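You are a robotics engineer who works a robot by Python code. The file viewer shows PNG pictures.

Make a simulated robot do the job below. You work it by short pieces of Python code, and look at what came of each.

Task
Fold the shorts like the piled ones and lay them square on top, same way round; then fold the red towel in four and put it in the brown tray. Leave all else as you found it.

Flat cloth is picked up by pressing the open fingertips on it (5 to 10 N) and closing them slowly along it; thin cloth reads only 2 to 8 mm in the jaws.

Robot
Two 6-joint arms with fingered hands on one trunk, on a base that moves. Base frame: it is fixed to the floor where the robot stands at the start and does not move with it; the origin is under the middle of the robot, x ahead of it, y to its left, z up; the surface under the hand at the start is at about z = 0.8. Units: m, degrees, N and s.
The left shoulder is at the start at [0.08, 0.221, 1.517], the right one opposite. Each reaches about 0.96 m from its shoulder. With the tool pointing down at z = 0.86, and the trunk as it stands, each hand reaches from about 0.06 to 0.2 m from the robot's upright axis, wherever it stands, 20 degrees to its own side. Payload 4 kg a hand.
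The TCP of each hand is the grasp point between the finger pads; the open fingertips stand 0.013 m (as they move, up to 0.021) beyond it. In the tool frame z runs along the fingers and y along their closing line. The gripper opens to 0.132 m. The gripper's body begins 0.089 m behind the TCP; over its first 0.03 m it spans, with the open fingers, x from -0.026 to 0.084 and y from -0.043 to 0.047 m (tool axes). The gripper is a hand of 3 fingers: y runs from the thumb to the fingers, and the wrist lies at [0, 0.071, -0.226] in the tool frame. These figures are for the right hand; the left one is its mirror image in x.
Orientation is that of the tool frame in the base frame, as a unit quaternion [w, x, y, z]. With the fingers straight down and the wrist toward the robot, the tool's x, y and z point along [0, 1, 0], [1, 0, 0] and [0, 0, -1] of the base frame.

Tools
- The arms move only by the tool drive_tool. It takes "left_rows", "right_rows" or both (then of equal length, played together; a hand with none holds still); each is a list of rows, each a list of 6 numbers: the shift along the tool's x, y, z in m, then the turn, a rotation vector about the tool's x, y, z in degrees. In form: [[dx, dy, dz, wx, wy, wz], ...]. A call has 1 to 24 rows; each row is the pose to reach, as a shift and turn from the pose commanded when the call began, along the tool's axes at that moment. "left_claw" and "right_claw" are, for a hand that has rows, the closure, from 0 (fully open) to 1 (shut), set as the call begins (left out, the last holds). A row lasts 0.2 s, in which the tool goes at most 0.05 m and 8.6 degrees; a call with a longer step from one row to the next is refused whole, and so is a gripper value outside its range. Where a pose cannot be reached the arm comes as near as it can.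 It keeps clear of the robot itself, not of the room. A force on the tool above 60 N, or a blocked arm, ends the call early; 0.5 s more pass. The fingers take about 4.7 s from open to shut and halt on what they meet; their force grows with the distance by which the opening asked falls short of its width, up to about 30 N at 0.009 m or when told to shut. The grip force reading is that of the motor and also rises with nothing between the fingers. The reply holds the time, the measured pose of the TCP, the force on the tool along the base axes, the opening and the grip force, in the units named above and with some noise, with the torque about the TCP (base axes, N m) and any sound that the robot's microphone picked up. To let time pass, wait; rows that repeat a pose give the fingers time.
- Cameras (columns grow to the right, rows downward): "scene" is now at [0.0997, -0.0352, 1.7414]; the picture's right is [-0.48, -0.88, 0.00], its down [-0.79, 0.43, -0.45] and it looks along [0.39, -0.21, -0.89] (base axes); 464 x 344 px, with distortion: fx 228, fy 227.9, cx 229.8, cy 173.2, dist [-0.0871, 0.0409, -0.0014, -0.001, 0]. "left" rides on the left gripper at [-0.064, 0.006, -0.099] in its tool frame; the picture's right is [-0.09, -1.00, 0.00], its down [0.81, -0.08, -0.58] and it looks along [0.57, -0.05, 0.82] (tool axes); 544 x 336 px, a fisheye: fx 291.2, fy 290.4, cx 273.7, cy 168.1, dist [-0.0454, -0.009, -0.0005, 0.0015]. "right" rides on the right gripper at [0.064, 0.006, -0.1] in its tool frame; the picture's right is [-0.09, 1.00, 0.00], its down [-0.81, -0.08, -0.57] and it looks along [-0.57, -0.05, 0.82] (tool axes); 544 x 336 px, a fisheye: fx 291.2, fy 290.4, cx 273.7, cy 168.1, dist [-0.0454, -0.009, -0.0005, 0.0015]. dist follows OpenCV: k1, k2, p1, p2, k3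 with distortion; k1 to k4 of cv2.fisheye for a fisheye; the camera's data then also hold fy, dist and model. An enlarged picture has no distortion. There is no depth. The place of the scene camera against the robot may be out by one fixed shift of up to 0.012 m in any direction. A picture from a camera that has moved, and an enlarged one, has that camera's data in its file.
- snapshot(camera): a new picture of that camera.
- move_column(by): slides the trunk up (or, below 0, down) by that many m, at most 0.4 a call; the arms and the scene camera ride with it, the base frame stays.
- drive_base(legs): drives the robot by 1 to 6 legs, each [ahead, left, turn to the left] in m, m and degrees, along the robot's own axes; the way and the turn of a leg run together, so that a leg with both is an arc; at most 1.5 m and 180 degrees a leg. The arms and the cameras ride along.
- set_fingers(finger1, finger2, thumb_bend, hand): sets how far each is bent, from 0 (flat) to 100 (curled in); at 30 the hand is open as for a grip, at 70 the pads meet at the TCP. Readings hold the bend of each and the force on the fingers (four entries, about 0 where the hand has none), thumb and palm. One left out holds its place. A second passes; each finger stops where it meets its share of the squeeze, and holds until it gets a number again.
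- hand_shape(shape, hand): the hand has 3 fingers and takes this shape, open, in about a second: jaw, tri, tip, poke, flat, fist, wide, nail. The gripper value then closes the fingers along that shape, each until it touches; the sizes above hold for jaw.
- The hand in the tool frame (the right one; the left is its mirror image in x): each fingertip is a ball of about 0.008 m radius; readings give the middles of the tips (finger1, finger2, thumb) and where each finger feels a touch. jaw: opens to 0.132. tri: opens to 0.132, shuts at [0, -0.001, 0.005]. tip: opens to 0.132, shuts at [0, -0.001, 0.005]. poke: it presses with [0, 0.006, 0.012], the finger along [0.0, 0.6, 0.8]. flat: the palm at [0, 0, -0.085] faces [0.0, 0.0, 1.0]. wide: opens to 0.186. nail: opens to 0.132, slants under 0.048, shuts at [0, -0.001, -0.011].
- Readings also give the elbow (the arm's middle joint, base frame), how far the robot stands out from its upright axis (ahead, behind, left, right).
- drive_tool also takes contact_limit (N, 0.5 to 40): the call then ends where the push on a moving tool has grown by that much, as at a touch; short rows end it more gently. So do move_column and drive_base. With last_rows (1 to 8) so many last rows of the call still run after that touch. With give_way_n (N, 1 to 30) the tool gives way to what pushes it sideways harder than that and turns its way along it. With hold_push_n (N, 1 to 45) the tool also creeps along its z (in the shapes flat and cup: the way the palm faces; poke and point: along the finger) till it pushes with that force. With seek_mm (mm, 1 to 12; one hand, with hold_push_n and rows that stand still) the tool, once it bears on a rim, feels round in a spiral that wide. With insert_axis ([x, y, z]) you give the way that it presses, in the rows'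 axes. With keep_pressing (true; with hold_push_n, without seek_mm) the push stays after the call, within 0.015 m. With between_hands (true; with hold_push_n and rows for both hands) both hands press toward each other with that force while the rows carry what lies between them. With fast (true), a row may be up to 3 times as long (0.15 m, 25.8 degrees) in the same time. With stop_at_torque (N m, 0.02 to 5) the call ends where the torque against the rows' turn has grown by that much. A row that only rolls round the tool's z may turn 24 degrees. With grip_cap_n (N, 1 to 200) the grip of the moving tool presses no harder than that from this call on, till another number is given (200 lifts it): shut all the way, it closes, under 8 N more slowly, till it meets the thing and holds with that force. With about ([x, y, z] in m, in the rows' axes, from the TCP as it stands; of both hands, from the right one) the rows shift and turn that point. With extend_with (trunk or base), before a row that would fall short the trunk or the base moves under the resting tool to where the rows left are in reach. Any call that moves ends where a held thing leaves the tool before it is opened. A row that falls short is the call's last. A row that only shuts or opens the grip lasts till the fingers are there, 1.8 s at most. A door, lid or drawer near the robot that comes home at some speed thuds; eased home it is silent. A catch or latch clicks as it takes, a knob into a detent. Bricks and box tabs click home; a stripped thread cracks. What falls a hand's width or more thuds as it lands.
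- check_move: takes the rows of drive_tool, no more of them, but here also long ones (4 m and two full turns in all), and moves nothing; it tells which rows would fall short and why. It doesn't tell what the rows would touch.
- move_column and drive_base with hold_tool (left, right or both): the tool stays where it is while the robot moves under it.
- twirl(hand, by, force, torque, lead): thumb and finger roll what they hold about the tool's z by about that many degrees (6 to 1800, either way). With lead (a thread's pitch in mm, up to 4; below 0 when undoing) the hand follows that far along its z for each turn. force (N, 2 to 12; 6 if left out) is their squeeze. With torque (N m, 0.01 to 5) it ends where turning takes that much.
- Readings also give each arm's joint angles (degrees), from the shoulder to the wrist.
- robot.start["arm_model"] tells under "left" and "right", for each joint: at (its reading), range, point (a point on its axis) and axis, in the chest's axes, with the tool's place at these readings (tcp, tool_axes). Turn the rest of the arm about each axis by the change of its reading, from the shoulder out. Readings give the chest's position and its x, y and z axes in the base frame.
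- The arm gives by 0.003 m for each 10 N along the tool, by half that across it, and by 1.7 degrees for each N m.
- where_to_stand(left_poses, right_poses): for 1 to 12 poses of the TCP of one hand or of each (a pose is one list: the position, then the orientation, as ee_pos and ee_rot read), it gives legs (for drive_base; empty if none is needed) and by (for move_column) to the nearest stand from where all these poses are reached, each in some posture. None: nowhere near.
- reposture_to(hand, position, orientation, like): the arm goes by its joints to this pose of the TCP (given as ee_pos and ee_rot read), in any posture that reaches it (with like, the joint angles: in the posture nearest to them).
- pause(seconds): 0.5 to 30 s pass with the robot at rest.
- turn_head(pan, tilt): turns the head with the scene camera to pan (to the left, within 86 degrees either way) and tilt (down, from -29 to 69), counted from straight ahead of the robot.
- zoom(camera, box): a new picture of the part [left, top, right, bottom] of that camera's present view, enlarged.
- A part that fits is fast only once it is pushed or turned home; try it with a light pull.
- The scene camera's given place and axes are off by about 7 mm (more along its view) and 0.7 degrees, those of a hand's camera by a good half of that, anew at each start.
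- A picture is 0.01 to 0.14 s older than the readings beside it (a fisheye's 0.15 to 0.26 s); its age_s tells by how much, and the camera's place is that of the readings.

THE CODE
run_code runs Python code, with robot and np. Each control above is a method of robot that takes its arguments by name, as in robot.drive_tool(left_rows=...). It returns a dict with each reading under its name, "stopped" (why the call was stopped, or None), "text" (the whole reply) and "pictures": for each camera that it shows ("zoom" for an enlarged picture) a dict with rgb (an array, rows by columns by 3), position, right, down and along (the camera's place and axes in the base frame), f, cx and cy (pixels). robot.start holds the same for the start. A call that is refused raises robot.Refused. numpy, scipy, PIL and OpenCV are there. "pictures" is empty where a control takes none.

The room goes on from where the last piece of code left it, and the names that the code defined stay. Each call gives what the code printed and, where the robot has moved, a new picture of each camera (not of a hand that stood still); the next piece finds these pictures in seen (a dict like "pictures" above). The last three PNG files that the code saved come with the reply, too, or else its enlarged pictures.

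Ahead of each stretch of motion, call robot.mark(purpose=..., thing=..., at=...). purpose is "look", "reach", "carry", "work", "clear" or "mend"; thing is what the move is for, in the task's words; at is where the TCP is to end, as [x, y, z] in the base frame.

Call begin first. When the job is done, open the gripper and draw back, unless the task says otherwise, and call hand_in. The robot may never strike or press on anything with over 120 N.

Request:
begin()

```text
The code runs in /workdir/runs/start0.
clock: 0.0
left_ee_pos: [0.6518, 0.2035, 0.9645]
left_ee_rot: [-0.002, 0.707, 0.707, -0.002]
left_ft_force: [0.0, 0.0, 0.0]
left_torque: [0.0, 0.0, 0.0]
left_width: 0.132
left_finger_force: 0.0
left_shape: jaw
left_bend: [30.0, 30.0, 30.0]
left_finger forces: [0.0, 0.0, 0.1, 0.0, 0.0, 0.1]
left_fingertips: [[-0.0116, 0.0745, 0.0048], [0.0122, 0.074, 0.0056], [-0.0005, -0.0753, 0.0039]]
left_joint angles: [-1.5, 51.4, 0.0, 24.5, 1.1, -115.9, 1.6]
left_elbow: [0.397, 0.212, 1.313]
right_ee_pos: [0.5904, -0.3715, 0.9147]
right_ee_rot: [0.0, 0.707, 0.707, 0.0]
right_ft_force: [0.0, 0.0, 0.0]
right_torque: [0.0, 0.0, 0.0]
right_width: 0.132
right_finger_force: 0.1
right_shape: jaw
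right_bend: [30.0, 30.0, 30.0]
right_finger forces: [0.1, 0.0, 0.0, 0.1, 0.0, 0.0]
right_fingertips: [[0.0117, 0.0741, 0.0049], [-0.0117, 0.0744, 0.0044], [0.0004, -0.0753, 0.0043]]
right_joint angles: [14.6, 40.1, 0.0, 37.3, -10.3, -116.0, -15.8]
right_elbow: [0.342, -0.289, 1.255]
trunk travel left (down, up): [-0.769, 0.071]
robot x, y, heading: [0.0012, -0.0037, -0.2]
stands out: [0.78, 0.29, 0.29, 0.42]
chest position: [0.0057, -0.0007, 1.5167]
chest axes: [[1.0, 0.0, -0.0038], [0.0, 1.0, 0.0005], [0.0038, -0.0005, 1.0]]
head pan, tilt: [-28.5, 63.2]
at 0 s; pictures: scene, right, left
```

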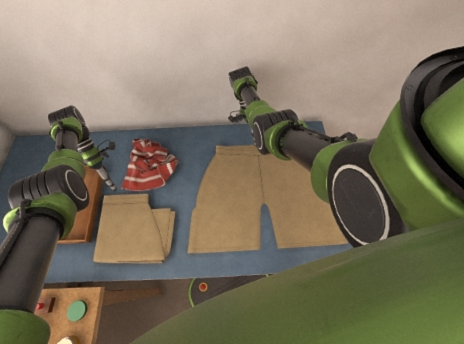

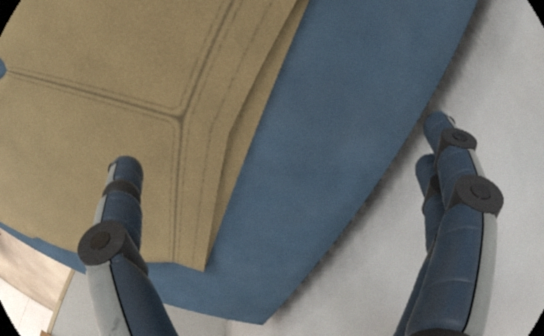

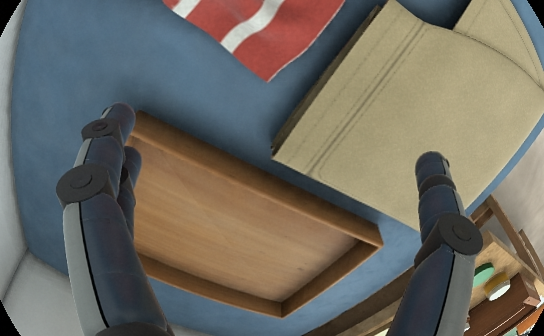

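```python
from PIL import Image
import cv2
print(robot.start.keys())
for k,v in robot.start['pictures'].items():
    print(k,{a:(b if a!='rgb' else b.shape) for a,b in v.items()})
print(robot.start['arm_model'])
z1=robot.zoom(camera='scene',box=[40,120,200,280])
z2=robot.zoom(camera='scene',box=[170,120,370,280])
print(z1['pictures']['zoom']['rgb'].shape)
print({a:(b if a!='rgb' else b.shape) for a,b in z1['pictures']['zoom'].items()})
```

```text
dict_keys(['stopped', 'text', 'clock', 'left_ee_pos', 'left_ee_rot', 'left_ft_force', 'left_torque', 'left_width', 'left_finger_force', 'left_shape', 'left_bend', 'left_finger forces', 'left_fingertips', 'left_joint angles', 'left_elbow', 'right_ee_pos', 'right_ee_rot', 'right_ft_force', 'right_torque', 'right_width', 'right_finger_force', 'right_shape', 'right_bend', 'right_finger forces', 'right_fingertips', 'right_joint angles', 'right_elbow', 'trunk travel left (down, up)', 'robot x, y, heading', 'stands out', 'chest position', 'chest axes', 'head pan, tilt', 'pictures', 'arm_model'])
scene {'position': array([ 0.0997, -0.0352,  1.7414]), 'right': array([-0.4776, -0.8786,  0.0014]), 'down': array([-0.7862,  0.4267, -0.447 ]), 'along': array([ 0.3921, -0.2146, -0.8945]), 'f': 228.0, 'cx': 229.8, 'cy': 173.2, 'fy': 227.9, 'dist': array([-0.0871,  0.0409, -0.0014, -0.001 ,  0.    ]), 'model': 'radial', 'age_s': 0.022, 'rgb': (344, 464, 3)}
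right {'position': array([ 0.5966, -0.308 ,  1.014 ]), 'right': array([ 9.956e-01, -9.440e-02, -4.000e-04]), 'down': array([-0.077 , -0.8143,  0.5753]), 'along': array([-0.0546, -0.5728, -0.8179]), 'f': 291.2, 'cx': 273.7, 'cy': 168.1, 'fy': 290.4, 'dist': array([-0.0454, -0.009 , -0.0005,  0.0015]), 'model': 'fisheye', 'age_s': 0.155, 'rgb': (336, 544, 3)}
left {'position': array([0.6587, 0.1399, 1.0636]), 'right': array([-0.9958, -0.0912,  0.0041]), 'down': array([-0.0723,  0.8146,  0.5755]), 'along': array([-0.0559,  0.5729, -0.8178]), 'f': 291.2, 'cx': 273.7, 'cy': 168.1, 'fy': 290.4, 'dist': array([-0.0454, -0.009 , -0.0005,  0.0015]), 'model': 'fisheye', 'age_s': 0.236, 'rgb': (336, 544, 3)}
{'left': {'at': [-1.51, 51.42, 0.0, 24.5, 1.07, -115.95, 1.62], 'range': [[-107.0, 107.0], [-66.0, 124.0], [0.0, 0.0], [2.0, 147.0], [-164.0, 164.0], [-115.0, 115.0], [-172.0, 172.0]], 'point': [[0.0739, 0.2216, 0.1039], [0.0743, 0.2216, 0.0003], [0.1624, 0.2192, -0.0695], [0.3917, 0.2131, -0.2027], [0.4888, 0.2105, -0.2658], [0.7146, 0.2045, -0.3215], [0.6697, 0.2045, -0.3753]], 'axis': [[-0.0038, 0.0005, 1.0], [-0.0264, -0.9997, 0.0004], [0.0, 0.0, 0.0], [-0.0264, -0.9997, 0.0004], [-0.9705, 0.0257, 0.2397], [-0.0219, -0.9996, 0.0185], [0.6405, 0.0002, 0.768]], 'slides': [False, False, False, False, False, False, False], 'tcp': [0.6445, 0.2045, -0.5473], 'tool_axes': [[0.0002, 1.0, -0.0003], [1.0, -0.0002, 0.003], [0.003, -0.0003, -1.0]]}, 'right': {'at': [14.59, 40.13, 0.0, 37.29, -10.33, -115.96, -15.83], 'range': [[-107.0, 107.0], [-66.0, 124.0], [0.0, 0.0], [2.0, 147.0], [-164.0, 164.0], [-115.0, 115.0], [-172.0, 172.0]], 'point': [[0.0739, -0.22, 0.1041], [0.0743, -0.2201, 0.0005], [0.1448, -0.2384, -0.0852], [0.3372, -0.2884, -0.2607], [0.4328, -0.3132, -0.3212], [0.6527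, -0.3704, -0.371], [0.6081, -0.3705, -0.4249]], 'axis': [[0.0038, -0.0005, -1.0], [-0.2518, -0.9678, -0.0005], [0.0, 0.0, 0.0], [-0.2518, -0.9678, -0.0005], [0.9453, -0.2459, -0.2142], [-0.2106, -0.9618, 0.1747], [-0.6376, -0.0003, -0.7704]], 'slides': [False, False, False, False, False, False, False], 'tcp': [0.5835, -0.3706, -0.5971], 'tool_axes': [[0.0005, 1.0, -0.0008], [1.0, -0.0005, 0.0068], [0.0068, -0.0008, -1.0]]}}
(348, 464, 3)
{'position': array([ 0.0997, -0.0352,  1.7414]), 'right': array([-0.4776, -0.8786,  0.0014]), 'down': array([-0.7862,  0.4267, -0.447 ]), 'along': array([ 0.3921, -0.2146, -0.8945]), 'f': 473.3, 'cx': 469.1, 'cy': 114.6, 'age_s': 0.022, 'rgb': (348, 464, 3)}
at 0 s; pictures: 002_zoom.png, 003_zoom.png
```

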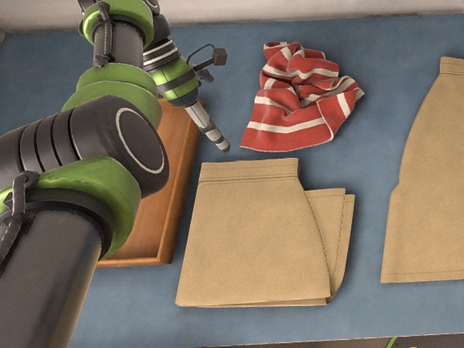

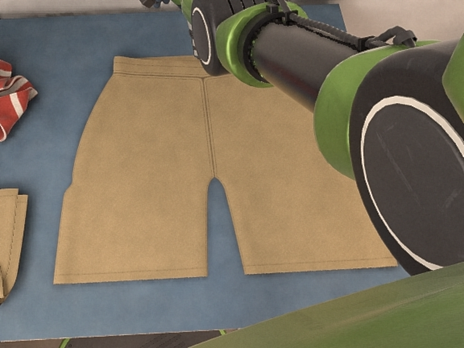

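```python
from scipy.spatial.transform import Rotation as Rot
def proj(cam,P):
    P=np.asarray(P,float); d=P-cam['position']
    x=d@cam['right']; y=d@cam['down']; z=d@cam['along']
    f=cam['f']; fy=cam.get('fy',f)
    m=cam.get('model')
    if m=='fisheye':
        r=np.hypot(x,y); th=np.arctan2(r,z); k=cam['dist']
        td=th*(1+k[0]*th**2+k[1]*th**4+k[2]*th**6+k[3]*th**8)
        s=td/np.maximum(r,1e-9); u=f*x*s+cam['cx']; v=fy*y*s+cam['cy']
        bad=th>1.35
    else:
        a=x/z;b=y/z
        if m=='radial':
            k1,k2,p1,p2,k3=cam['dist']; r2=a*a+b*b
            g=1+k1*r2+k2*r2*r2+k3*r2**3
            a,b=a*g+2*p1*a*b+p2*(r2+2*a*a), b*g+p1*(r2+2*b*b)+2*p2*a*b
        u=f*a+cam['cx']; v=fy*b+cam['cy']; bad=z<=0.01
    u=np.where(bad,-1e4,u); v=np.where(bad,-1e4,v)
    return np.stack([u,v],-1)
def ray(cam,uv):
    f=cam['f']; fy=cam.get('fy',f); m=cam.get('model')
    K=np.array([[f,0,cam['cx']],[0,fy,cam['cy']],[0,0,1.]])
    p=np.array(uv,float).reshape(-1,1,2)
    if m=='fisheye': n=cv2.fisheye.undistortPoints(p,K,np.array(cam['dist'],float)).reshape(-1,2)
    elif m=='radial': n=cv2.undistortPoints(p,K,np.array(cam['dist'],float)).reshape(-1,2)
    else: n=cv2.undistortPoints(p,K,np.zeros(5)).reshape(-1,2)
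    d=n[:,:1]*cam['right']+n[:,1:]*cam['down']+cam['along']
    return d/np.linalg.norm(d,axis=1,keepdims=True)
def hit(cam,uv,z=0.8):
    d=ray(cam,uv); t=(z-cam['position'][2])/d[:,2]
    return cam['position']+d*t[:,None]
S0=robot.start['pictures']
print(hit(S0['scene'],[[45,283],[270,275],[100,131],[320,122],[189,253],[260,250],[277,248],[216,146]]))
def ortho(cam,ang,org,urange,vrange,res,z=0.8):
    # u: to picture's right, v: away from robot
    a=np.radians(ang); ev=np.array([np.cos(a),np.sin(a),0]); eu=np.array([np.sin(a),-np.cos(a),0])
    us=np.arange(urange[0],urange[1],res); vs=np.arange(vrange[1],vrange[0],-res)
    U,V=np.meshgrid(us,vs)
    P=np.array([org[0],org[1],z])+U[...,None]*eu+V[...,None]*ev
    uv=proj(cam,P).astype(np.float32)
    return cv2.remap(np.ascontiguousarray(cam['rgb']),uv[...,0],uv[...,1],cv2.INTER_CUBIC)
z3=robot.zoom(camera='scene',box=[85,185,185,270])
z4=robot.zoom(camera='scene',box=[110,130,190,200])
z5=robot.zoom(camera='left',box=[250,0,544,240])
```

```text
[[ 0.43464555  0.59141652  0.8       ]
 [ 0.05454901 -0.18799357  0.8       ]
 [ 1.05174262  0.2172659   0.8       ]
 [ 0.55050839 -0.82662236  0.8       ]
 [ 0.27791101  0.05073385  0.8       ]
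 [ 0.15331982 -0.20325041  0.8       ]
 [ 0.12670013 -0.26721018  0.8       ]
 [ 0.6759933  -0.27284879  0.8       ]]
at 0 s; pictures: 004_zoom.png, 005_zoom.png, 006_zoom.png
```

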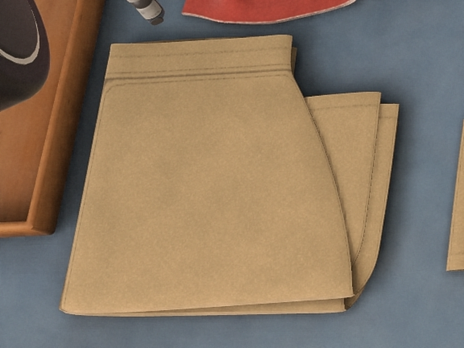

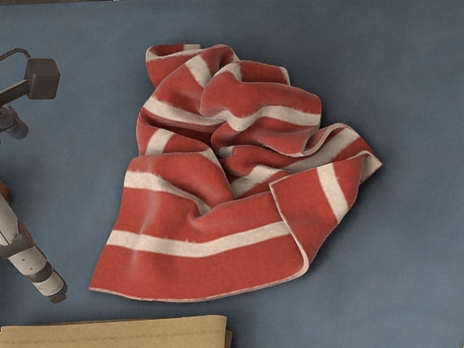

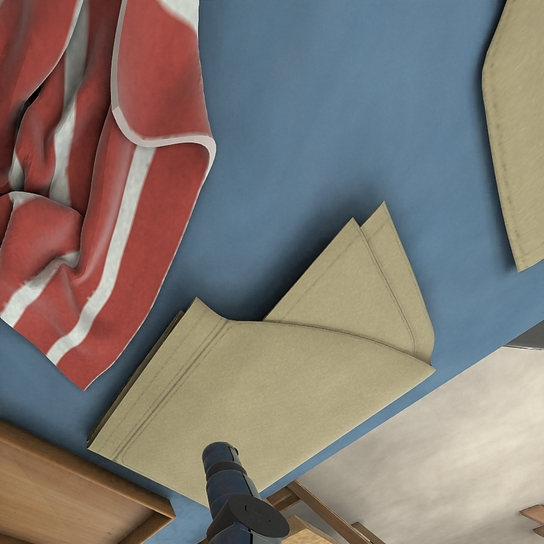

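```python
ANG=-26.0
def UV2B(u,v,z=0.8):
    a=np.radians(ANG); return np.array([u*np.sin(a)+v*np.cos(a), -u*np.cos(a)+v*np.sin(a), z])
def B2UV(p):
    a=np.radians(ANG); p=np.asarray(p); return np.stack([p[...,0]*np.sin(a)-p[...,1]*np.cos(a), p[...,0]*np.cos(a)+p[...,1]*np.sin(a)],-1)
def grid(img,ur,vr,res,step=0.1):
    img=img.copy()
    for u in np.arange(np.ceil(ur[0]/step)*step,ur[1],step):
        x=int(round((u-ur[0])/res)); 
        ov=img.copy(); cv2.line(ov,(x,0),(x,img.shape[0]),(255,255,255),1); img=cv2.addWeighted(ov,.3,img,.7,0)
        cv2.putText(img,'%.2f'%u,(x+2,12),0,0.4,(255,255,0),1)
    for v in np.arange(np.ceil(vr[0]/step)*step,vr[1],step):
        y=int(round((vr[1]-v)/res)); 
        ov=img.copy(); cv2.line(ov,(0,y),(img.shape[1],y),(255,255,255),1); img=cv2.addWeighted(ov,.3,img,.7,0)
        cv2.putText(img,'%.2f'%v,(2,y-2),0,0.4,(255,255,0),1)
    return img
def top(cam,name,ur=(-0.85,0.65),vr=(0.05,0.95),res=0.00125,z=0.8,step=0.1):
    im=ortho(cam,ANG,(0,0),ur,vr,res,z)
    Image.fromarray(grid(im,ur,vr,res,step)).save(name); return im
for k in S0: top(S0[k],'top_%s.png'%k)
```

```text
at 0 s; pictures: top_scene.png, top_right.png, top_left.png
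```

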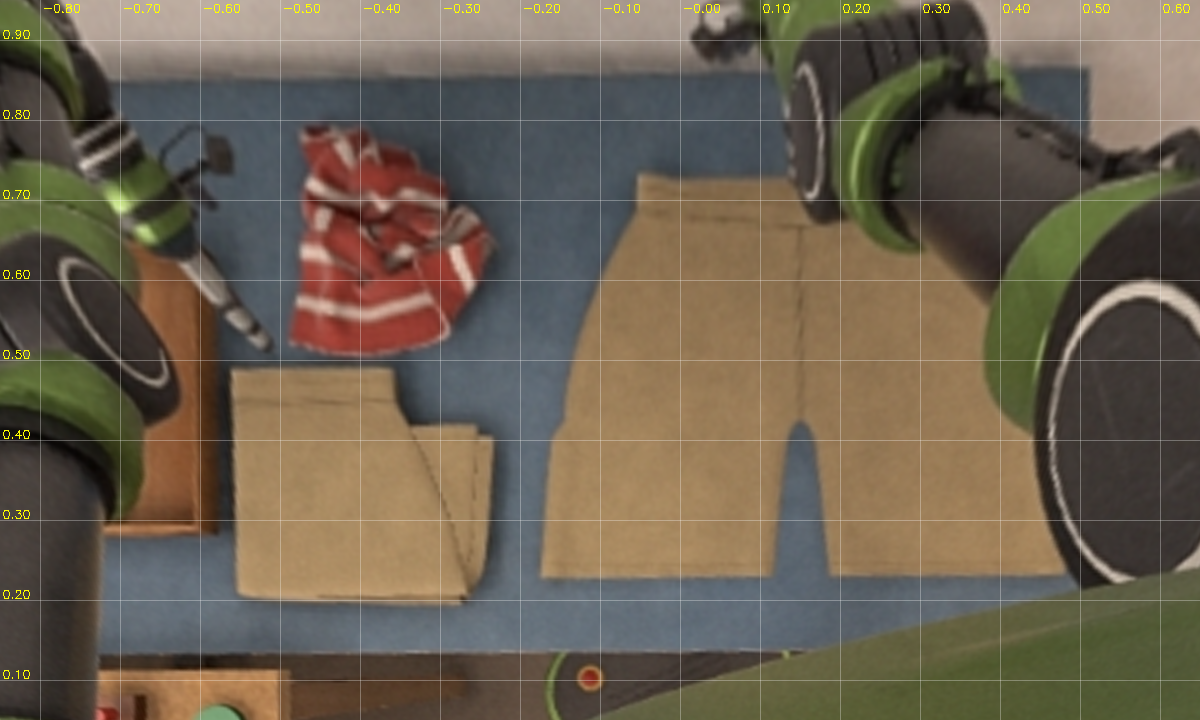

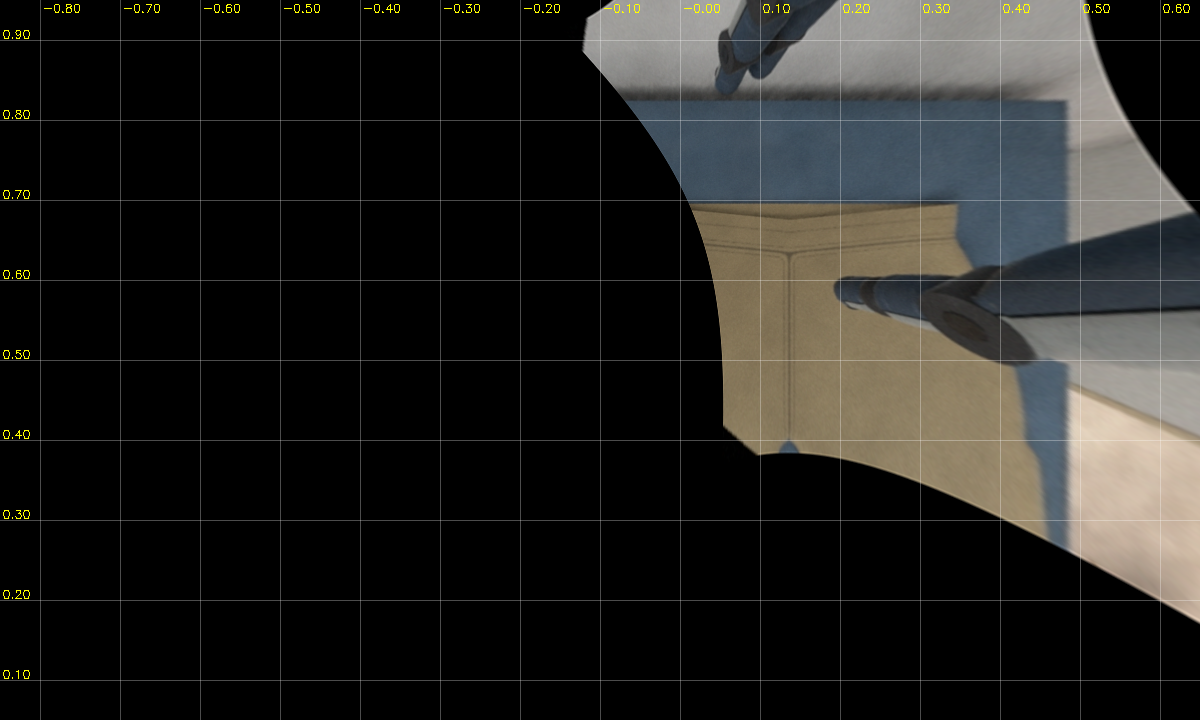

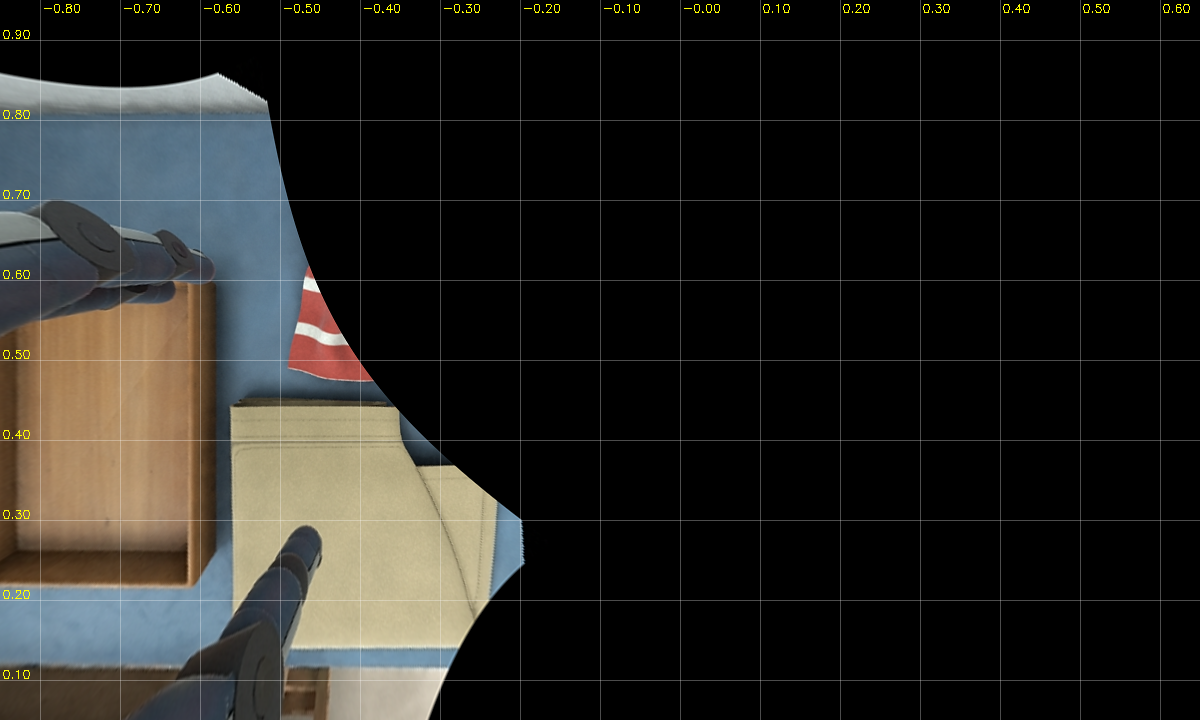

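```python
za=robot.zoom(camera='scene',box=[135,225,185,270])
zb=robot.zoom(camera='scene',box=[135,188,185,228])
zc=robot.zoom(camera='left',box=[260,0,420,180])
```

```text
at 0 s; pictures: 007_zoom.png, 008_zoom.png, 009_zoom.png
```

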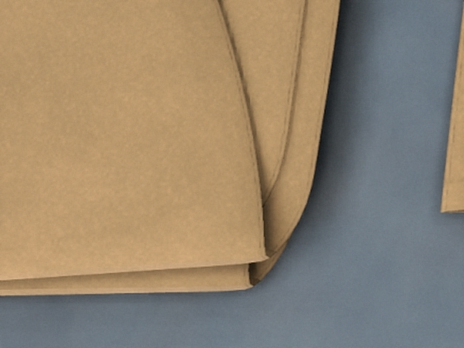

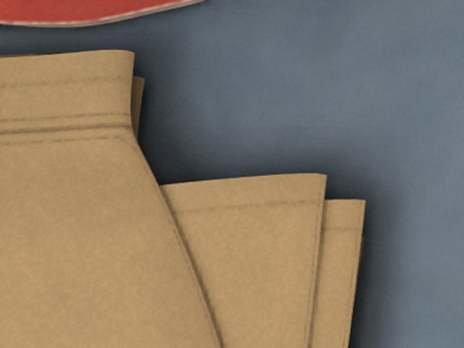

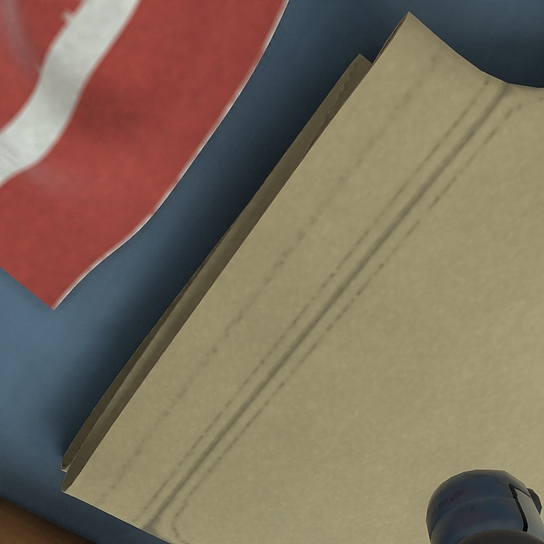

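```python
zd=robot.zoom(camera='right',box=[120,130,300,310])
ze=robot.zoom(camera='scene',box=[205,135,275,185])
zf=robot.zoom(camera='scene',box=[180,195,290,265])
```

```text
at 0 s; pictures: 010_zoom.png, 011_zoom.png, 012_zoom.png
```

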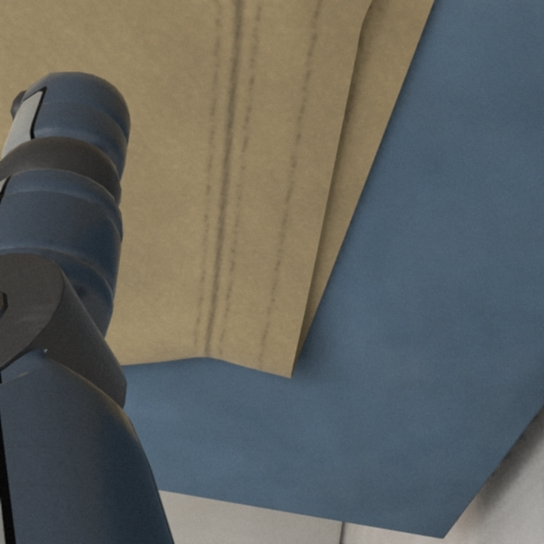

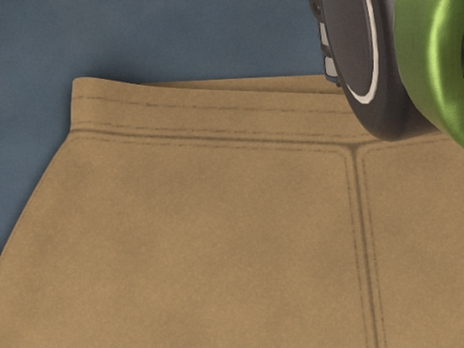

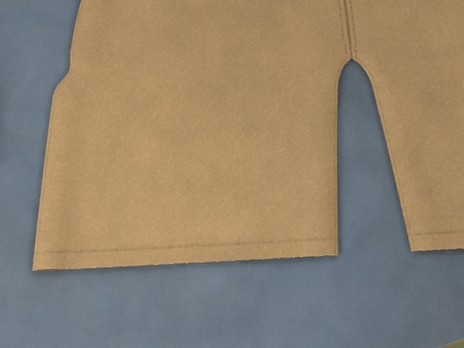

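```python
zg=robot.zoom(camera='scene',box=[290,105,340,145])
zh=robot.zoom(camera='scene',box=[90,165,135,205])
zi=robot.zoom(camera='right',box=[0,20,200,200])
```

```text
at 0 s; pictures: 013_zoom.png, 014_zoom.png, 015_zoom.png
```

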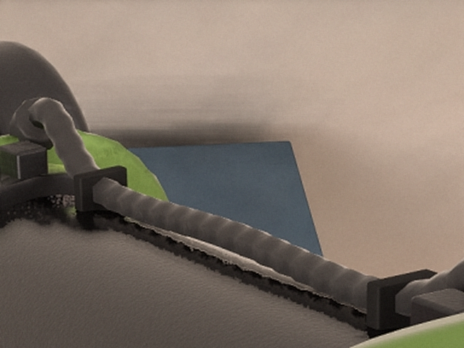

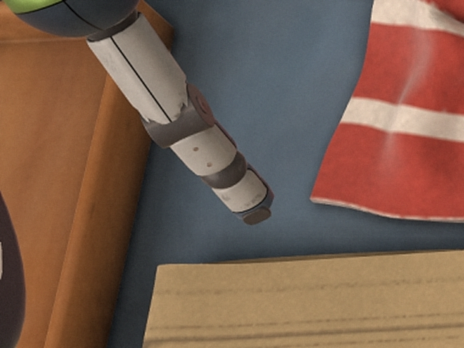

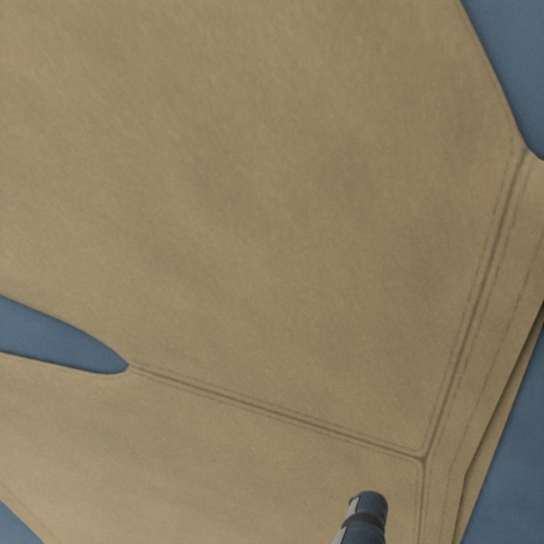

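```python
from scipy.optimize import least_squares
Z=lambda z:z['pictures']['zoom']
def q2R(q): return Rot.from_quat([q[1],q[2],q[3],q[0]]).as_matrix()
def corr(cam,p):
    R=np.stack([cam['right'],cam['down'],cam['along']],1)
    R2=R@Rot.from_rotvec(p[3:6]).as_matrix()
    c=dict(cam); c['position']=cam['position']+R@p[:3]; c['right'],c['down'],c['along']=R2.T; return c
# observations: name -> list of (camname, zoomcam, px), flat-height (None = free)
obs={
 'hemL':([('s',Z(zf),(33,270)),('l',Z(z5),(520,271))],0.003),
 'notch':([('s',Z(zf),(52,92)),('l',Z(z5),(483,75))],0.003),
 'pWR':([('s',Z(zb),(134,51)),('l',Z(z5),(197,297)),('l',Z(zc),(409,12))],None),
 'pWL':([('s',Z(zh),(158,265)),('l',Z(z5),(87,448)),('l',Z(zc),(63,490))],None),
 'pH1':([('s',Z(zb),(326,174)),('l',Z(z5),(353,218))],None),
 'pH2':([('s',Z(zb),(366,200)),('l',Z(z5),(384,201))],None),
 'pNR':([('s',Z(za),(268,257)),('l',Z(z5),(435,370))],None),
 'tow':([('s',Z(zh),(311,200)),('l',Z(z5),(84,390)),('l',Z(zc),(54,308))],None),
 'crotch':([('s',Z(zf),(352,60)),('r',Z(zi),(129,365))],0.003),
 'junc':([('s',Z(ze),(355,149)),('r',Z(zi),(423,459))],0.004),
 'wbL':([('s',Z(ze),(70,131)),('r',Z(zi),(528,150))],None),
 'tab':([('s',Z(zg),(290,141)),('r',Z(zd),(443,538))],0.0),
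}
def rel(cam0,zc_,p):
    # apply the correction of camera cam0 (in its own axes) to a zoom of it
    R0=np.stack([cam0['right'],cam0['down'],cam0['along']],1)
    dR=R0@Rot.from_rotvec(p[3:6]).as_matrix()@R0.T
    c=dict(zc_); c['position']=zc_['position']+R0@p[:3]
    for k in('right','down','along'): c[k]=dR@zc_[k]
    return c
base={'s':S0['scene'],'l':S0['left'],'r':S0['right']}
names=list(obs)
thumbL=np.array(robot.start['left_ee_pos'])+q2R(robot.start['left_ee_rot'])@np.array(robot.start['left_fingertips'][2])
def res(x):
    P={'s':x[0:6],'l':x[6:12],'r':x[12:18]}; zt=x[18]; X=x[19:].reshape(-1,3); r=[]
    for i,n in enumerate(names):
        for c,zc_,px in obs[n][0]:
            cam=rel(base[c],zc_,P[c]); r+=list((proj(cam,X[i])-px)/cam['f']/0.0015)
        if obs[n][1] is not None: r.append((X[i,2]-zt-obs[n][1])/0.002)
    cam=rel(base['s'],Z(zh),P['s']); r+=list((proj(cam,thumbL)-(254,208))/cam['f']/0.003)
    r+=list(P['s'][:3]/0.009)+list(P['s'][3:]/np.radians(0.6))
    for c in 'lr': r+=list(P[c][:3]/0.003)+list(P[c][3:]/np.radians(0.35))
    r.append((zt-0.8)/0.01)
    return np.array(r)
x0=np.r_[np.zeros(18),0.8,np.concatenate([hit(obs[n][0][0][1],[obs[n][0][0][2]])[0] for n in names])]
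sol=least_squares(res,x0); x=sol.x
np.set_printoptions(precision=4,suppress=True,linewidth=150)
print(sol.cost,x[:6],np.degrees(x[3:6]),x[6:12],x[12:18],x[18])
for n,X in zip(names,x[19:].reshape(-1,3)): print(n,B2UV(X),X[2])
print(np.round(sol.fun,1))
CAL={'scene':x[:6],'left':x[6:12],'right':x[12:18]}
```

```text
8.857286107493298 [-0.0081  0.0065  0.0059 -0.0164 -0.0033  0.0021] [-0.9371 -0.1864  0.1194] [-0.0049 -0.0016 -0.0026  0.0011 -0.0038 -0.0074] [-0.0017  0.0013 -0.0009  0.0001 -0.0013 -0.0023] 0.7993809826387824
hemL [-0.1825  0.2083] 0.8031157637210963
notch [-0.1702  0.3785] 0.8024697359993335
pWR [-0.3573  0.456 ] 0.821906336652338
pWL [-0.5515  0.4557] 0.8211710017889041
pH1 [-0.2573  0.3885] 0.8191771642572063
pH2 [-0.2379  0.3758] 0.8151728262785496
pNR [-0.2675  0.1878] 0.8226641911655882
tow [-0.4914  0.4967] 0.8001580997197051
crotch [0.1378 0.399 ] 0.8020253865703232
junc [0.1363 0.6313] 0.8022019401591854
wbL [-0.0651  0.6536] 0.8044388514700813
tab [0.4889 0.8264] 0.800067326049525
[ 0.4 -0.1 -0.   0.1  0.4 -0.1  0.2 -0.  -0.   0.  -0.3  0.3 -1.  -0.4  1.   0.4  0.5  0.1 -0.2  0.   0.1  0.1 -0.3  0.3 -0.  -0.1 -0.3  0.3 -0.
 -0.1 -0.1  0.1  0.  -0.   0.4 -0.1  0.1  0.7 -0.1 -0.5  0.3 -0.2 -0.  -0.  -0.2 -0.6 -0.3 -0.1  0.1 -0.6 -0.1 -0.  -0.   0.   0.2  0.3  0.1 -0.
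  0.3 -0.  -1.2 -0.9  0.7  0.7 -1.6 -0.3  0.2 -1.6 -0.5 -0.9  0.2 -0.6 -1.2 -0.6  0.4 -0.3  0.  -0.2 -0.4 -0.1]
at 0 s; pictures: none, as the robot has not moved
```

```python
def fix(cam,name,cam0=None):
    return rel(cam if cam0 is None else cam0,cam,CAL[name])
def shot(name):
    return robot.snapshot(camera=name)['pictures'][name]
def mosaic(name,ur,vr,res=0.001,z=0.802,tile=0.34,step=0.05):
    c0=shot('scene'); 
    W=len(np.arange(ur[0],ur[1],res)); H=len(np.arange(vr[1],vr[0],-res))
    out=ortho(fix(c0,'scene'),ANG,(0,0),ur,vr,res,z)
    nu=int(np.ceil((ur[1]-ur[0])/tile)); nv=int(np.ceil((vr[1]-vr[0])/tile))
    ue=np.linspace(ur[0],ur[1],nu+1); ve=np.linspace(vr[0],vr[1],nv+1)
    for i in range(nu):
        for j in range(nv):
            pts=np.array([UV2B(a,b,z) for a in ue[i:i+2] for b in ve[j:j+2]])
            uv=proj(fix(c0,'scene'),pts)
            box=[max(0,int(uv[:,0].min())-3),max(0,int(uv[:,1].min())-3),min(464,int(uv[:,0].max())+4),min(344,int(uv[:,1].max())+4)]
            if box[2]-box[0]<10 or box[3]-box[1]<10: continue
            zc_=fix(Z(robot.zoom(camera='scene',box=box)),'scene',c0)
            im=ortho(zc_,ANG,(0,0),ur,vr,res,z)
            x0,x1=int((ue[i]-ur[0])/res),int(np.ceil((ue[i+1]-ur[0])/res)); y0,y1=int((vr[1]-ve[j+1])/res),int(np.ceil((vr[1]-ve[j])/res))
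            sub=im[y0:y1,x0:x1]; m=sub.sum(-1)>0; m=cv2.erode(m.astype(np.uint8),np.ones((5,5)))>0
            out[y0:y1,x0:x1][m]=sub[m]
    Image.fromarray(grid(out,ur,vr,res,step)).save(name); return out
M0=mosaic('m0.png',(-0.75,0.55),(0.08,0.86),0.001)
```

```text
at 0 s; pictures: m0.png
```

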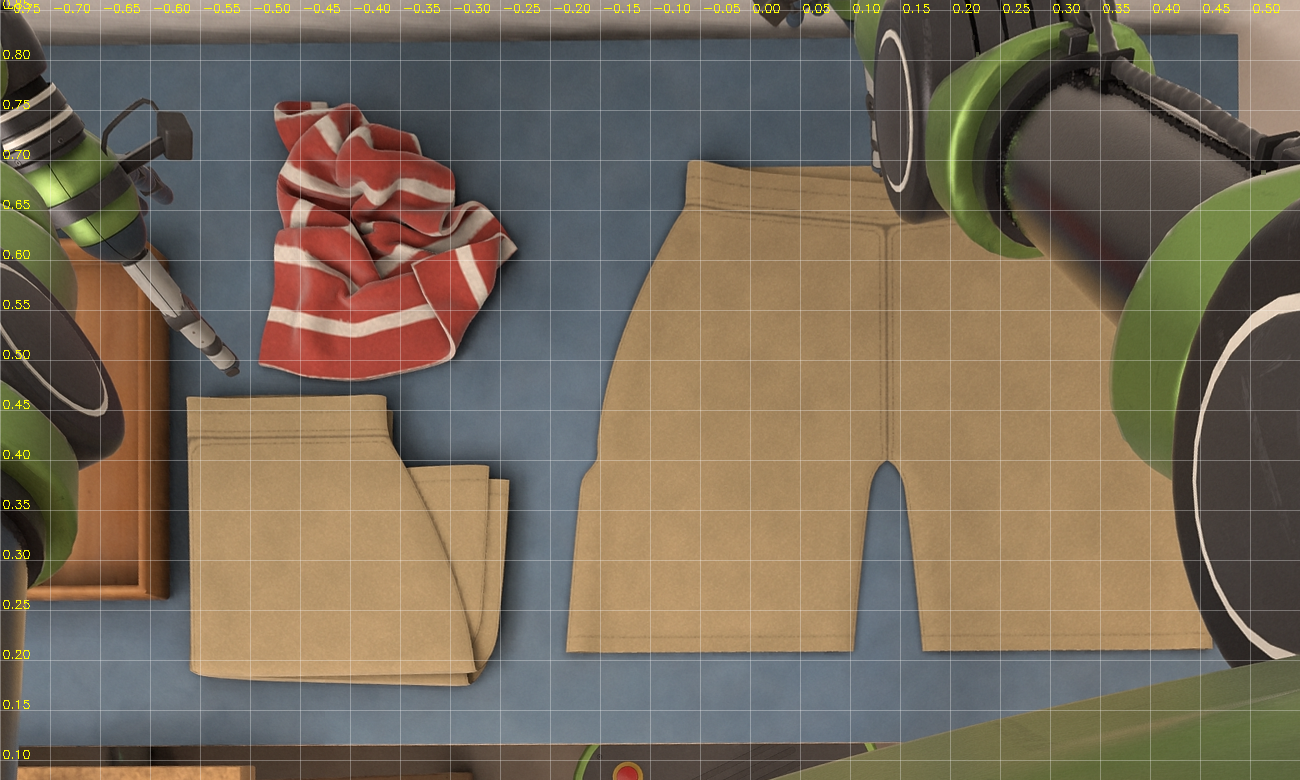

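```python
AM=robot.start['arm_model']
class Arm:
    def __init__(s,h):
        m=AM[h]; s.at=np.radians(m['at']); s.rng=np.radians(m['range']); s.p=np.array(m['point']); s.a=np.array(m['axis'])
        s.tcp=np.array(m['tcp']); s.R=np.array(m['tool_axes']).T; s.idx=[0,1,3,4,5,6]
        for i in s.idx: s.a[i]/=np.linalg.norm(s.a[i])
    def fk(s,q):
        R=np.eye(3); t=np.zeros(3); P=[];A=[]
        for i in s.idx:
            P.append(R@s.p[i]+t); A.append(R@s.a[i])
            Ri=cv2.Rodrigues(s.a[i]*(q[i]-s.at[i]))[0]
            t=t+R@(s.p[i]-Ri@s.p[i]); R=R@Ri
        return R@s.tcp+t,R@s.R,np.array(P),np.array(A)
    def ik(s,p,R,q0,it=40):
        q=q0.copy()
        for _ in range(it):
            pp,RR,P,A=s.fk(q)
            e=np.r_[p-pp,0.3*cv2.Rodrigues(R@RR.T)[0].ravel()]
            if np.linalg.norm(e)<1e-4: break
            J=np.vstack([np.cross(A,pp-P).T,0.3*A.T])
            dq=np.linalg.solve(J.T@J+1e-4*np.eye(6),J.T@e); m=np.abs(dq).max()
            if m>0.4: dq*=0.4/m
            q[s.idx]+=dq
        return q,np.linalg.norm(e),P
ARM={h:Arm(h) for h in('left','right')}
EU=UV2B(1,0,0); EV=UV2B(0,1,0); EZ=np.array([0,0,1.])
def Rz(d): return Rot.from_rotvec(EZ*np.radians(d)).as_matrix()
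def Rax(ax,d): return Rot.from_rotvec(np.asarray(ax)*np.radians(d)).as_matrix()
R0=np.array([[0,1,0],[1,0,0],[0,0,-1.]]).T
def ori(yaw=0,roll=0,pitch=0):
    # yaw: relative to table (0 = thumb toward robot, +90 = fingers side at left); roll>0: wrist leans to +u; pitch>0: wrist leans toward the robot
    return Rax(EV,roll)@Rax(EU,pitch)@Rz(ANG+yaw)@R0
print(B2UV(-ori(0,30,0)[:,2]),B2UV(-ori(0,0,30)[:,2]),B2UV(ori(90)[:,1]))
def segd(a,b,c,d):
    t=np.linspace(0,1,8)[:,None]; A=a+(b-a)*t; B=c+(d-c)*t
    return np.linalg.norm(A[:,None]-B[None],axis=-1).min()
def evalpath(stand,paths,q0=None,verbose=False):
    # stand: u,v,heading(rel. table),chest z
    c=UV2B(stand[0],stand[1],stand[3]); Rc=Rz(ANG+stand[2]); out={}
    marg=1e9; err=0; pts={}
    for h,path in paths.items():
        a=ARM[h]; q=a.at.copy() if q0 is None else q0[h].copy(); qs=[]; pl=[]
        for p,R in path:
            q,e,P=a.ik(Rc.T@(p-c),Rc.T@R,q); err=max(err,e); qs.append(np.degrees(q))
            marg=min(marg,np.degrees(np.minimum(q-a.rng[:,0],a.rng[:,1]-q)[a.idx].min()))
            pl.append([P[1],P[2],P[4],Rc.T@(p-c)])
        out[h]=np.array(qs); pts[h]=np.array(pl)
    dmin=9
    if len(paths)==2:
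        for L,Rr in zip(pts['left'],pts['right']):
            for i in range(3):
                for j in range(3): dmin=min(dmin,segd(L[i],L[i+1],Rr[j],Rr[j+1]))
    body=min(min(segd(L[i],L[i+1],np.array([-.02,0,0.]),np.array([-.02,0,-.8])) for L in pts[h] for i in(1,2)) for h in pts)
    if verbose:
        for h in out: print(h);print(np.round(out[h]))
    return err,marg,dmin,body
def fold1(near,far,yawn,yawf,roll0,roll1,n=6):
    P={near:[],far:[]}
    for t in np.linspace(0,1,n):
        th=np.pi*t
        P[near].append((UV2B(0.138-0.29*np.cos(th),0.24,0.815+0.22*np.sin(th)),ori(yawn,roll0+(roll1-roll0)*t)))
        P[far].append((UV2B(0.138-0.175*np.cos(th),0.665,0.815+0.135*np.sin(th)),ori(yawf,roll0+(roll1-roll0)*t)))
    return P
import itertools,time
t0=time.time()
print(evalpath((0,0,26,1.517),fold1('left','right',90,90,0,30),verbose=True),time.time()-t0)
```

```text
[ 0.5 -0. ] [-0.  -0.5] [-1.  0.]
left
[[-28. -15.   0.  93.  41. -80.  84.]
 [-44. -15.   0. 116.  32. -90. 111.]
 [-70.   2.   0. 114.  20. -95. 139.]
 [-86.  26.   0.  81.  11. -88. 151.]
 [-93.  66.   0.  -5.   8. -45. 152.]
 [-95.  61.   0.  -5.   4. -43. 157.]]
right
[[  -3.   50.    0.   -1.  -35.  -74.  -44.]
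 [   3.   69.    0.  -31.  -37.  -59.  -42.]
 [  14.   81.    0.  -51.  -42.  -44.  -44.]
 [  29.   81.    0.  -54.  -42.  -34.  -57.]
 [  42.   72.    0.  -39.  -30.  -32.  -80.]
 [  48.   49.    0.   -0.  -13.  -46. -103.]]
(np.float64(0.16466159651756407), np.float64(-55.73428938868797), np.float64(0.2133314877922023), np.float64(0.11093187620775294)) 0.06902551651000977
at 0 s; pictures: none, as the robot has not moved
```

```python
# analytic IK (vectorised), chest frame
WT=np.array([0,0.0708,-0.2256]); A7T=np.array([0,-0.64,0.768]); A7T/=np.linalg.norm(A7T)
L1,L2=0.3768,0.3440
def aik(h,p,R):
    # p (...,3), R (...,3,3) in chest frame -> dict
    sg=1 if h=='left' else -1
    S=np.array([0.0743,0.221*sg,0.0]); W=p+R@WT; d=W-S
    yaw=np.arctan2(d[...,1],d[...,0]); r=np.hypot(d[...,0],d[...,1]); D=np.hypot(r,d[...,2])
    Dc=np.clip(D,0.1,L1+L2-1e-4)
    el=np.arctan2(d[...,2],r); a1=np.arccos(np.clip((L1**2+Dc**2-L2**2)/(2*L1*Dc),-1,1)); a2=np.arccos(np.clip((L2**2+Dc**2-L1**2)/(2*L2*Dc),-1,1))
    e1=el-a1; e2=el+a2
    hv=np.stack([np.cos(yaw),np.sin(yaw),0*yaw],-1); lv=np.stack([-np.sin(yaw),np.cos(yaw),0*yaw],-1)
    E=S+L1*(hv*np.cos(e1)[...,None]+EZ*np.sin(e1)[...,None])
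    f=hv*np.cos(e2)[...,None]+EZ*np.sin(e2)[...,None]; dn=np.cross(lv,f)
    a7=R@A7T; c=(a7*f).sum(-1); q6=np.degrees(np.arccos(np.clip(c,-1,1)))
    q5=np.degrees(np.arctan2((a7*lv).sum(-1),(a7*dn).sum(-1)))
    ax6=np.cross(f,a7); ax6/=np.linalg.norm(ax6,axis=-1,keepdims=True)+1e-9
    X=R[...,:,0]; q7=np.degrees(np.arctan2((np.cross(ax6,X)*a7).sum(-1),(ax6*X).sum(-1)))
    return dict(D=D,yaw=np.degrees(yaw),q2=np.degrees(e1)+84,q4=np.degrees(e2-e1),q5=q5,q6=q6,q7=q7,S=S+0*W,E=E,W=W,T=p)
for h in('left','right'):
    o=aik(h,np.array(AM[h]['tcp']),np.array(AM[h]['tool_axes']).T); print({k:np.round(v,3) for k,v in o.items()},AM[h]['at'])
def segdv(a,b,c,d,n=9):
    t=np.linspace(0,1,n)[:,None]; A=a[...,None,:]+(b-a)[...,None,:]*t; B=c[...,None,:]+(d-c)[...,None,:]*t
    return np.linalg.norm(A[...,:,None,:]-B[...,None,:,:],axis=-1).min((-1,-2))
def ev(stand,paths):
    c=UV2B(stand[0],stand[1],stand[3]); Rc=Rz(ANG+stand[2]); O={}
    for h,path in paths.items():
        p=(np.array([x[0] for x in path])-c)@Rc; R=Rc.T@np.array([x[1] for x in path]); O[h]=aik(h,p,R)
    m={}
    m['reach']=min((0.715-o['D']).min() for o in O.values())
    m['q6']=min((115-o['q6']).min() for o in O.values())
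    m['yaw']=min((107-abs(o['yaw'])).min() for o in O.values())
    m['q7']=min((172-abs(o['q7'])).min() for o in O.values())
    m['q5']=min((164-abs(o['q5'])).min() for o in O.values())
    m['sing']=min((o['q6']).min() for o in O.values())
    ks='SEWT'
    m['arms']=min(segdv(O['left'][ks[i]],O['left'][ks[i+1]],O['right'][ks[j]],O['right'][ks[j+1]]).min() for i in range(3) for j in range(3)) if len(O)==2 else 1
    def bd(o,i):
        t=np.linspace(0,1,7)[:,None]; A=o[ks[i]][:,None]+(o[ks[i+1]]-o[ks[i]])[:,None]*t
        return np.hypot(A[...,0]+0.02,A[...,1]).min()
    m['body']=min(bd(o,i) for o in O.values() for i in(1,2))
    sc=min(m['reach']/0.02,m['q6']/5,m['yaw']/5,m['q7']/8,m['q5']/8,(m['sing']-10)/8,(m['arms']-0.15)/0.03,(m['body']-0.2)/0.03)
    return sc,m,O
def search(paths,us,vs,hs,zs):
    best=[]
    for st in itertools.product(us,vs,hs,zs):
        if np.hypot(st[0]-0.44,st[1]-0.16)<0.34: continue
        sc,m,_=ev(st,paths); best.append((sc,st,m))
    best.sort(key=lambda x:-x[0]); return best
fm=lambda m:{k:round(float(v),2) for k,v in m.items()}
t0=time.time()
for near,far,yn,yf,r0,r1 in [('left','right',90,90,0,30),('right','left',90,90,0,30),('left','right',-90,-90,0,0),('right','left',-90,-90,0,0),('left','right',-90,90,0,20),('right','left',90,-90,0,20),('right','left',-90,90,0,20),('left','right',90,-90,0,20),('left','right',0,0,0,20),('right','left',0,0,0,20)]:
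    b=search(fold1(near,far,yn,yf,r0,r1),[0,0.1,0.2,0.3],[0,-0.08],[-50,-35,-20,0,20,35,50],[1.25,1.35,1.45,1.55])
    print(near,yn,yf,r0,r1,round(b[0][0],2),b[0][1],fm(b[0][2]))
print(time.time()-t0)
```

```text
{'D': np.float64(0.717), 'yaw': np.float64(-1.471), 'q2': np.float64(51.497), 'q4': np.float64(12.262), 'q5': np.float64(-1.001), 'q6': np.float64(109.38), 'q7': np.float64(-1.446), 'S': array([0.074, 0.221, 0.   ]), 'E': array([ 0.392,  0.213, -0.202]), 'W': array([ 0.715,  0.205, -0.321]), 'T': array([ 0.644,  0.204, -0.547])} [-1.51, 51.42, 0.0, 24.5, 1.07, -115.95, 1.62]
{'D': np.float64(0.703), 'yaw': np.float64(-14.486), 'q2': np.float64(40.077), 'q4': np.float64(25.338), 'q5': np.float64(-9.728), 'q6': np.float64(109.659), 'q7': np.float64(-14.538), 'S': array([ 0.074, -0.221,  0.   ]), 'E': array([ 0.337, -0.289, -0.261]), 'W': array([ 0.653, -0.37 , -0.371]), 'T': array([ 0.584, -0.371, -0.597])} [14.59, 40.13, 0.0, 37.29, -10.33, -115.96, -15.83]
left 90 90 0 30 -3.61 (0.1, 0, 20, 1.45) {'reach': -0.06, 'q6': 9.53, 'yaw': 18.86, 'q7': 16.57, 'q5': 126.68, 'sing': 50.5, 'arms': 0.04, 'body': 0.12}
right 90 90 0 30 -3.89 (0, -0.08, -50, 1.35) {'reach': -0.04, 'q6': -19.44, 'yaw': 13.31, 'q7': 45.29, 'q5': 124.12, 'sing': 61.19, 'arms': 0.06, 'body': 0.09}
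left -90 -90 0 0 -4.5 (0.1, -0.08, 50, 1.35) {'reach': -0.09, 'q6': -20.82, 'yaw': 3.45, 'q7': 63.34, 'q5': 111.62, 'sing': 80.7, 'arms': 0.06, 'body': 0.1}
right -90 -90 0 0 -3.18 (0.1, -0.08, -50, 1.45) {'reach': -0.05, 'q6': 3.91, 'yaw': 16.27, 'q7': 49.08, 'q5': 120.45, 'sing': 44.75, 'arms': 0.07, 'body': 0.1}
left -90 90 0 20 -6.11 (0.1, 0, 50, 1.35) {'reach': -0.12, 'q6': -29.89, 'yaw': -4.67, 'q7': 62.68, 'q5': 95.81, 'sing': 92.98, 'arms': 0.04, 'body': 0.06}
right 90 -90 0 20 -4.5 (0.1, -0.08, -50, 1.35) {'reach': -0.06, 'q6': -20.95, 'yaw': 7.24, 'q7': 61.03, 'q5': 111.85, 'sing': 93.17, 'arms': 0.02, 'body': 0.1}
right -90 90 0 20 -2.78 (0.1, 0, -20, 1.45) {'reach': -0.06, 'q6': -9.74, 'yaw': 27.68, 'q7': 29.66, 'q5': 108.09, 'sing': 47.33, 'arms': 0.08, 'body': 0.13}
left 90 -90 0 20 -2.72 (0.1, -0.08, 20, 1.45) {'reach': -0.05, 'q6': 9.34, 'yaw': 26.67, 'q7': 27.05, 'q5': 107.58, 'sing': 43.29, 'arms': 0.09, 'body': 0.15}
left 0 0 0 20 -7.07 (0.1, 0, 0, 1.45) {'reach': -0.14, 'q6': -34.97, 'yaw': 37.69, 'q7': 81.77, 'q5': 120.52, 'sing': 91.63, 'arms': 0.09, 'body': 0.19}
right 0 0 0 20 -5.59 (0.1, 0, -50, 1.55) {'reach': -0.11, 'q6': -23.68, 'yaw': 10.79, 'q7': 131.73, 'q5': 134.64, 'sing': 82.71, 'arms': 0.08, 'body': 0.09}
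1.2494304180145264
at 0 s; pictures: none, as the robot has not moved
```

```python
zj=robot.zoom(camera='scene',box=[20,260,280,344])
zk=robot.zoom(camera='left',box=[330,170,544,336])
zl=robot.zoom(camera='right',box=[0,200,160,336])
```

```text
at 0 s; pictures: 029_zoom.png, 030_zoom.png, 031_zoom.png
```

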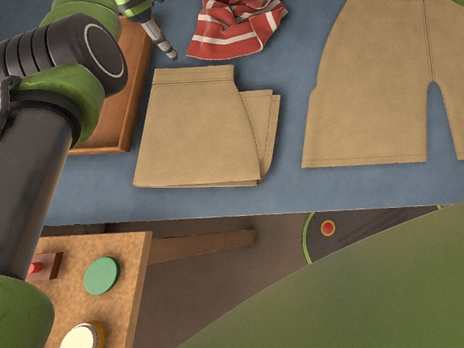

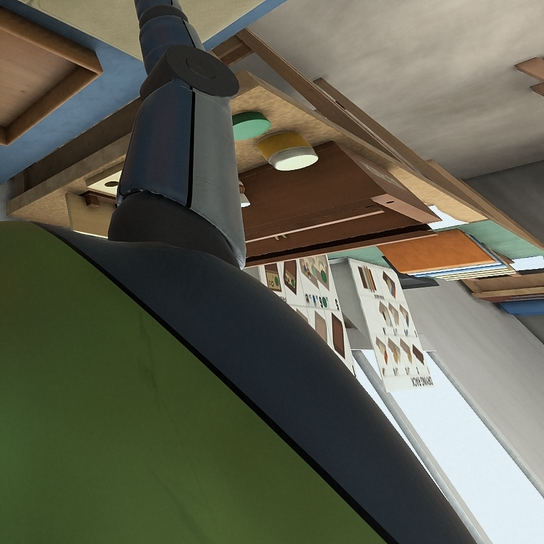

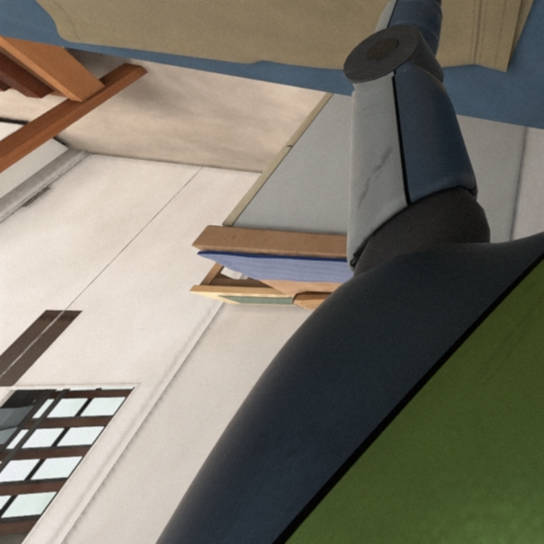

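```python
print('right wood leg',B2UV(hit(fix(Z(zl),'right',S0['right']),[(140,68),(330,95),(262,172),(85,152)],0.0)))
cj=fix(Z(zj),'scene',S0['scene'])
print('left table leg foot',B2UV(hit(cj,[(255,237)],0.0)),'corner@0.8',B2UV(hit(cj,[(153,232)],0.8)))
for zz in(0.15,0.25,0.35): print(zz,B2UV(hit(cj,[(306,218),(302,240),(310,263),(440,207)],zz)),np.linalg.norm(B2UV(hit(cj,[(306,218),(302,240),(310,263),(440,207)],zz)),axis=1))
ck=fix(Z(zk),'left',S0['left'])
def tri(c1,p1,c2,p2):
    d1=ray(c1,[p1])[0]; d2=ray(c2,[p2])[0]; A=np.stack([d1,-d2],1); t=np.linalg.lstsq(A,c2['position']-c1['position'],rcond=None)[0]
    a=c1['position']+d1*t[0]; b=c2['position']+d2*t[1]; m=(a+b)/2; return np.r_[B2UV(m),m[2]],np.linalg.norm(a-b)
print('green',tri(cj,(101,276),ck,(250,127)),'jar',tri(cj,(78,338),ck,(294,160)))
print('box base',B2UV(hit(ck,[(335,141),(440,220)],0.77)))
print('floor left',B2UV(hit(ck,[(520,68)],0.0)))
zm=robot.zoom(camera='left',box=[470,60,544,260])
zn=robot.zoom(camera='right',box=[0,180,70,320])
```

```text
right wood leg [[ 2.3783 -1.3777]
 [ 2.2983 -0.2964]
 [ 4.1277 -1.1332]
 [ 4.1511 -2.5047]]
left table leg foot [[-0.4969  0.0477]] corner@0.8 [[-0.4952  0.092 ]]
0.15 [[-0.2742  0.1059]
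 [-0.2863  0.0354]
 [-0.2558 -0.0371]
 [ 0.2206  0.1205]] [0.2939 0.2885 0.2584 0.2514]
0.25 [[-0.2582  0.1056]
 [-0.2695  0.0396]
 [-0.2409 -0.0283]
 [ 0.2054  0.1194]] [0.2789 0.2724 0.2425 0.2376]
0.35 [[-0.2421  0.1054]
 [-0.2527  0.0438]
 [-0.226  -0.0195]
 [ 0.1902  0.1182]] [0.2641 0.2565 0.2269 0.2239]
green (array([-0.5417,  0.0223,  0.8658]), np.float64(0.006687890279648749)) jar (array([-0.5439, -0.0667,  0.8899]), np.float64(0.005707232537323338))
box base [[-0.5281 -0.4465]
 [-0.5913 -1.4271]]
floor left [[ 0.2023 -2.9179]]
at 0 s; pictures: 032_zoom.png, 033_zoom.png
```

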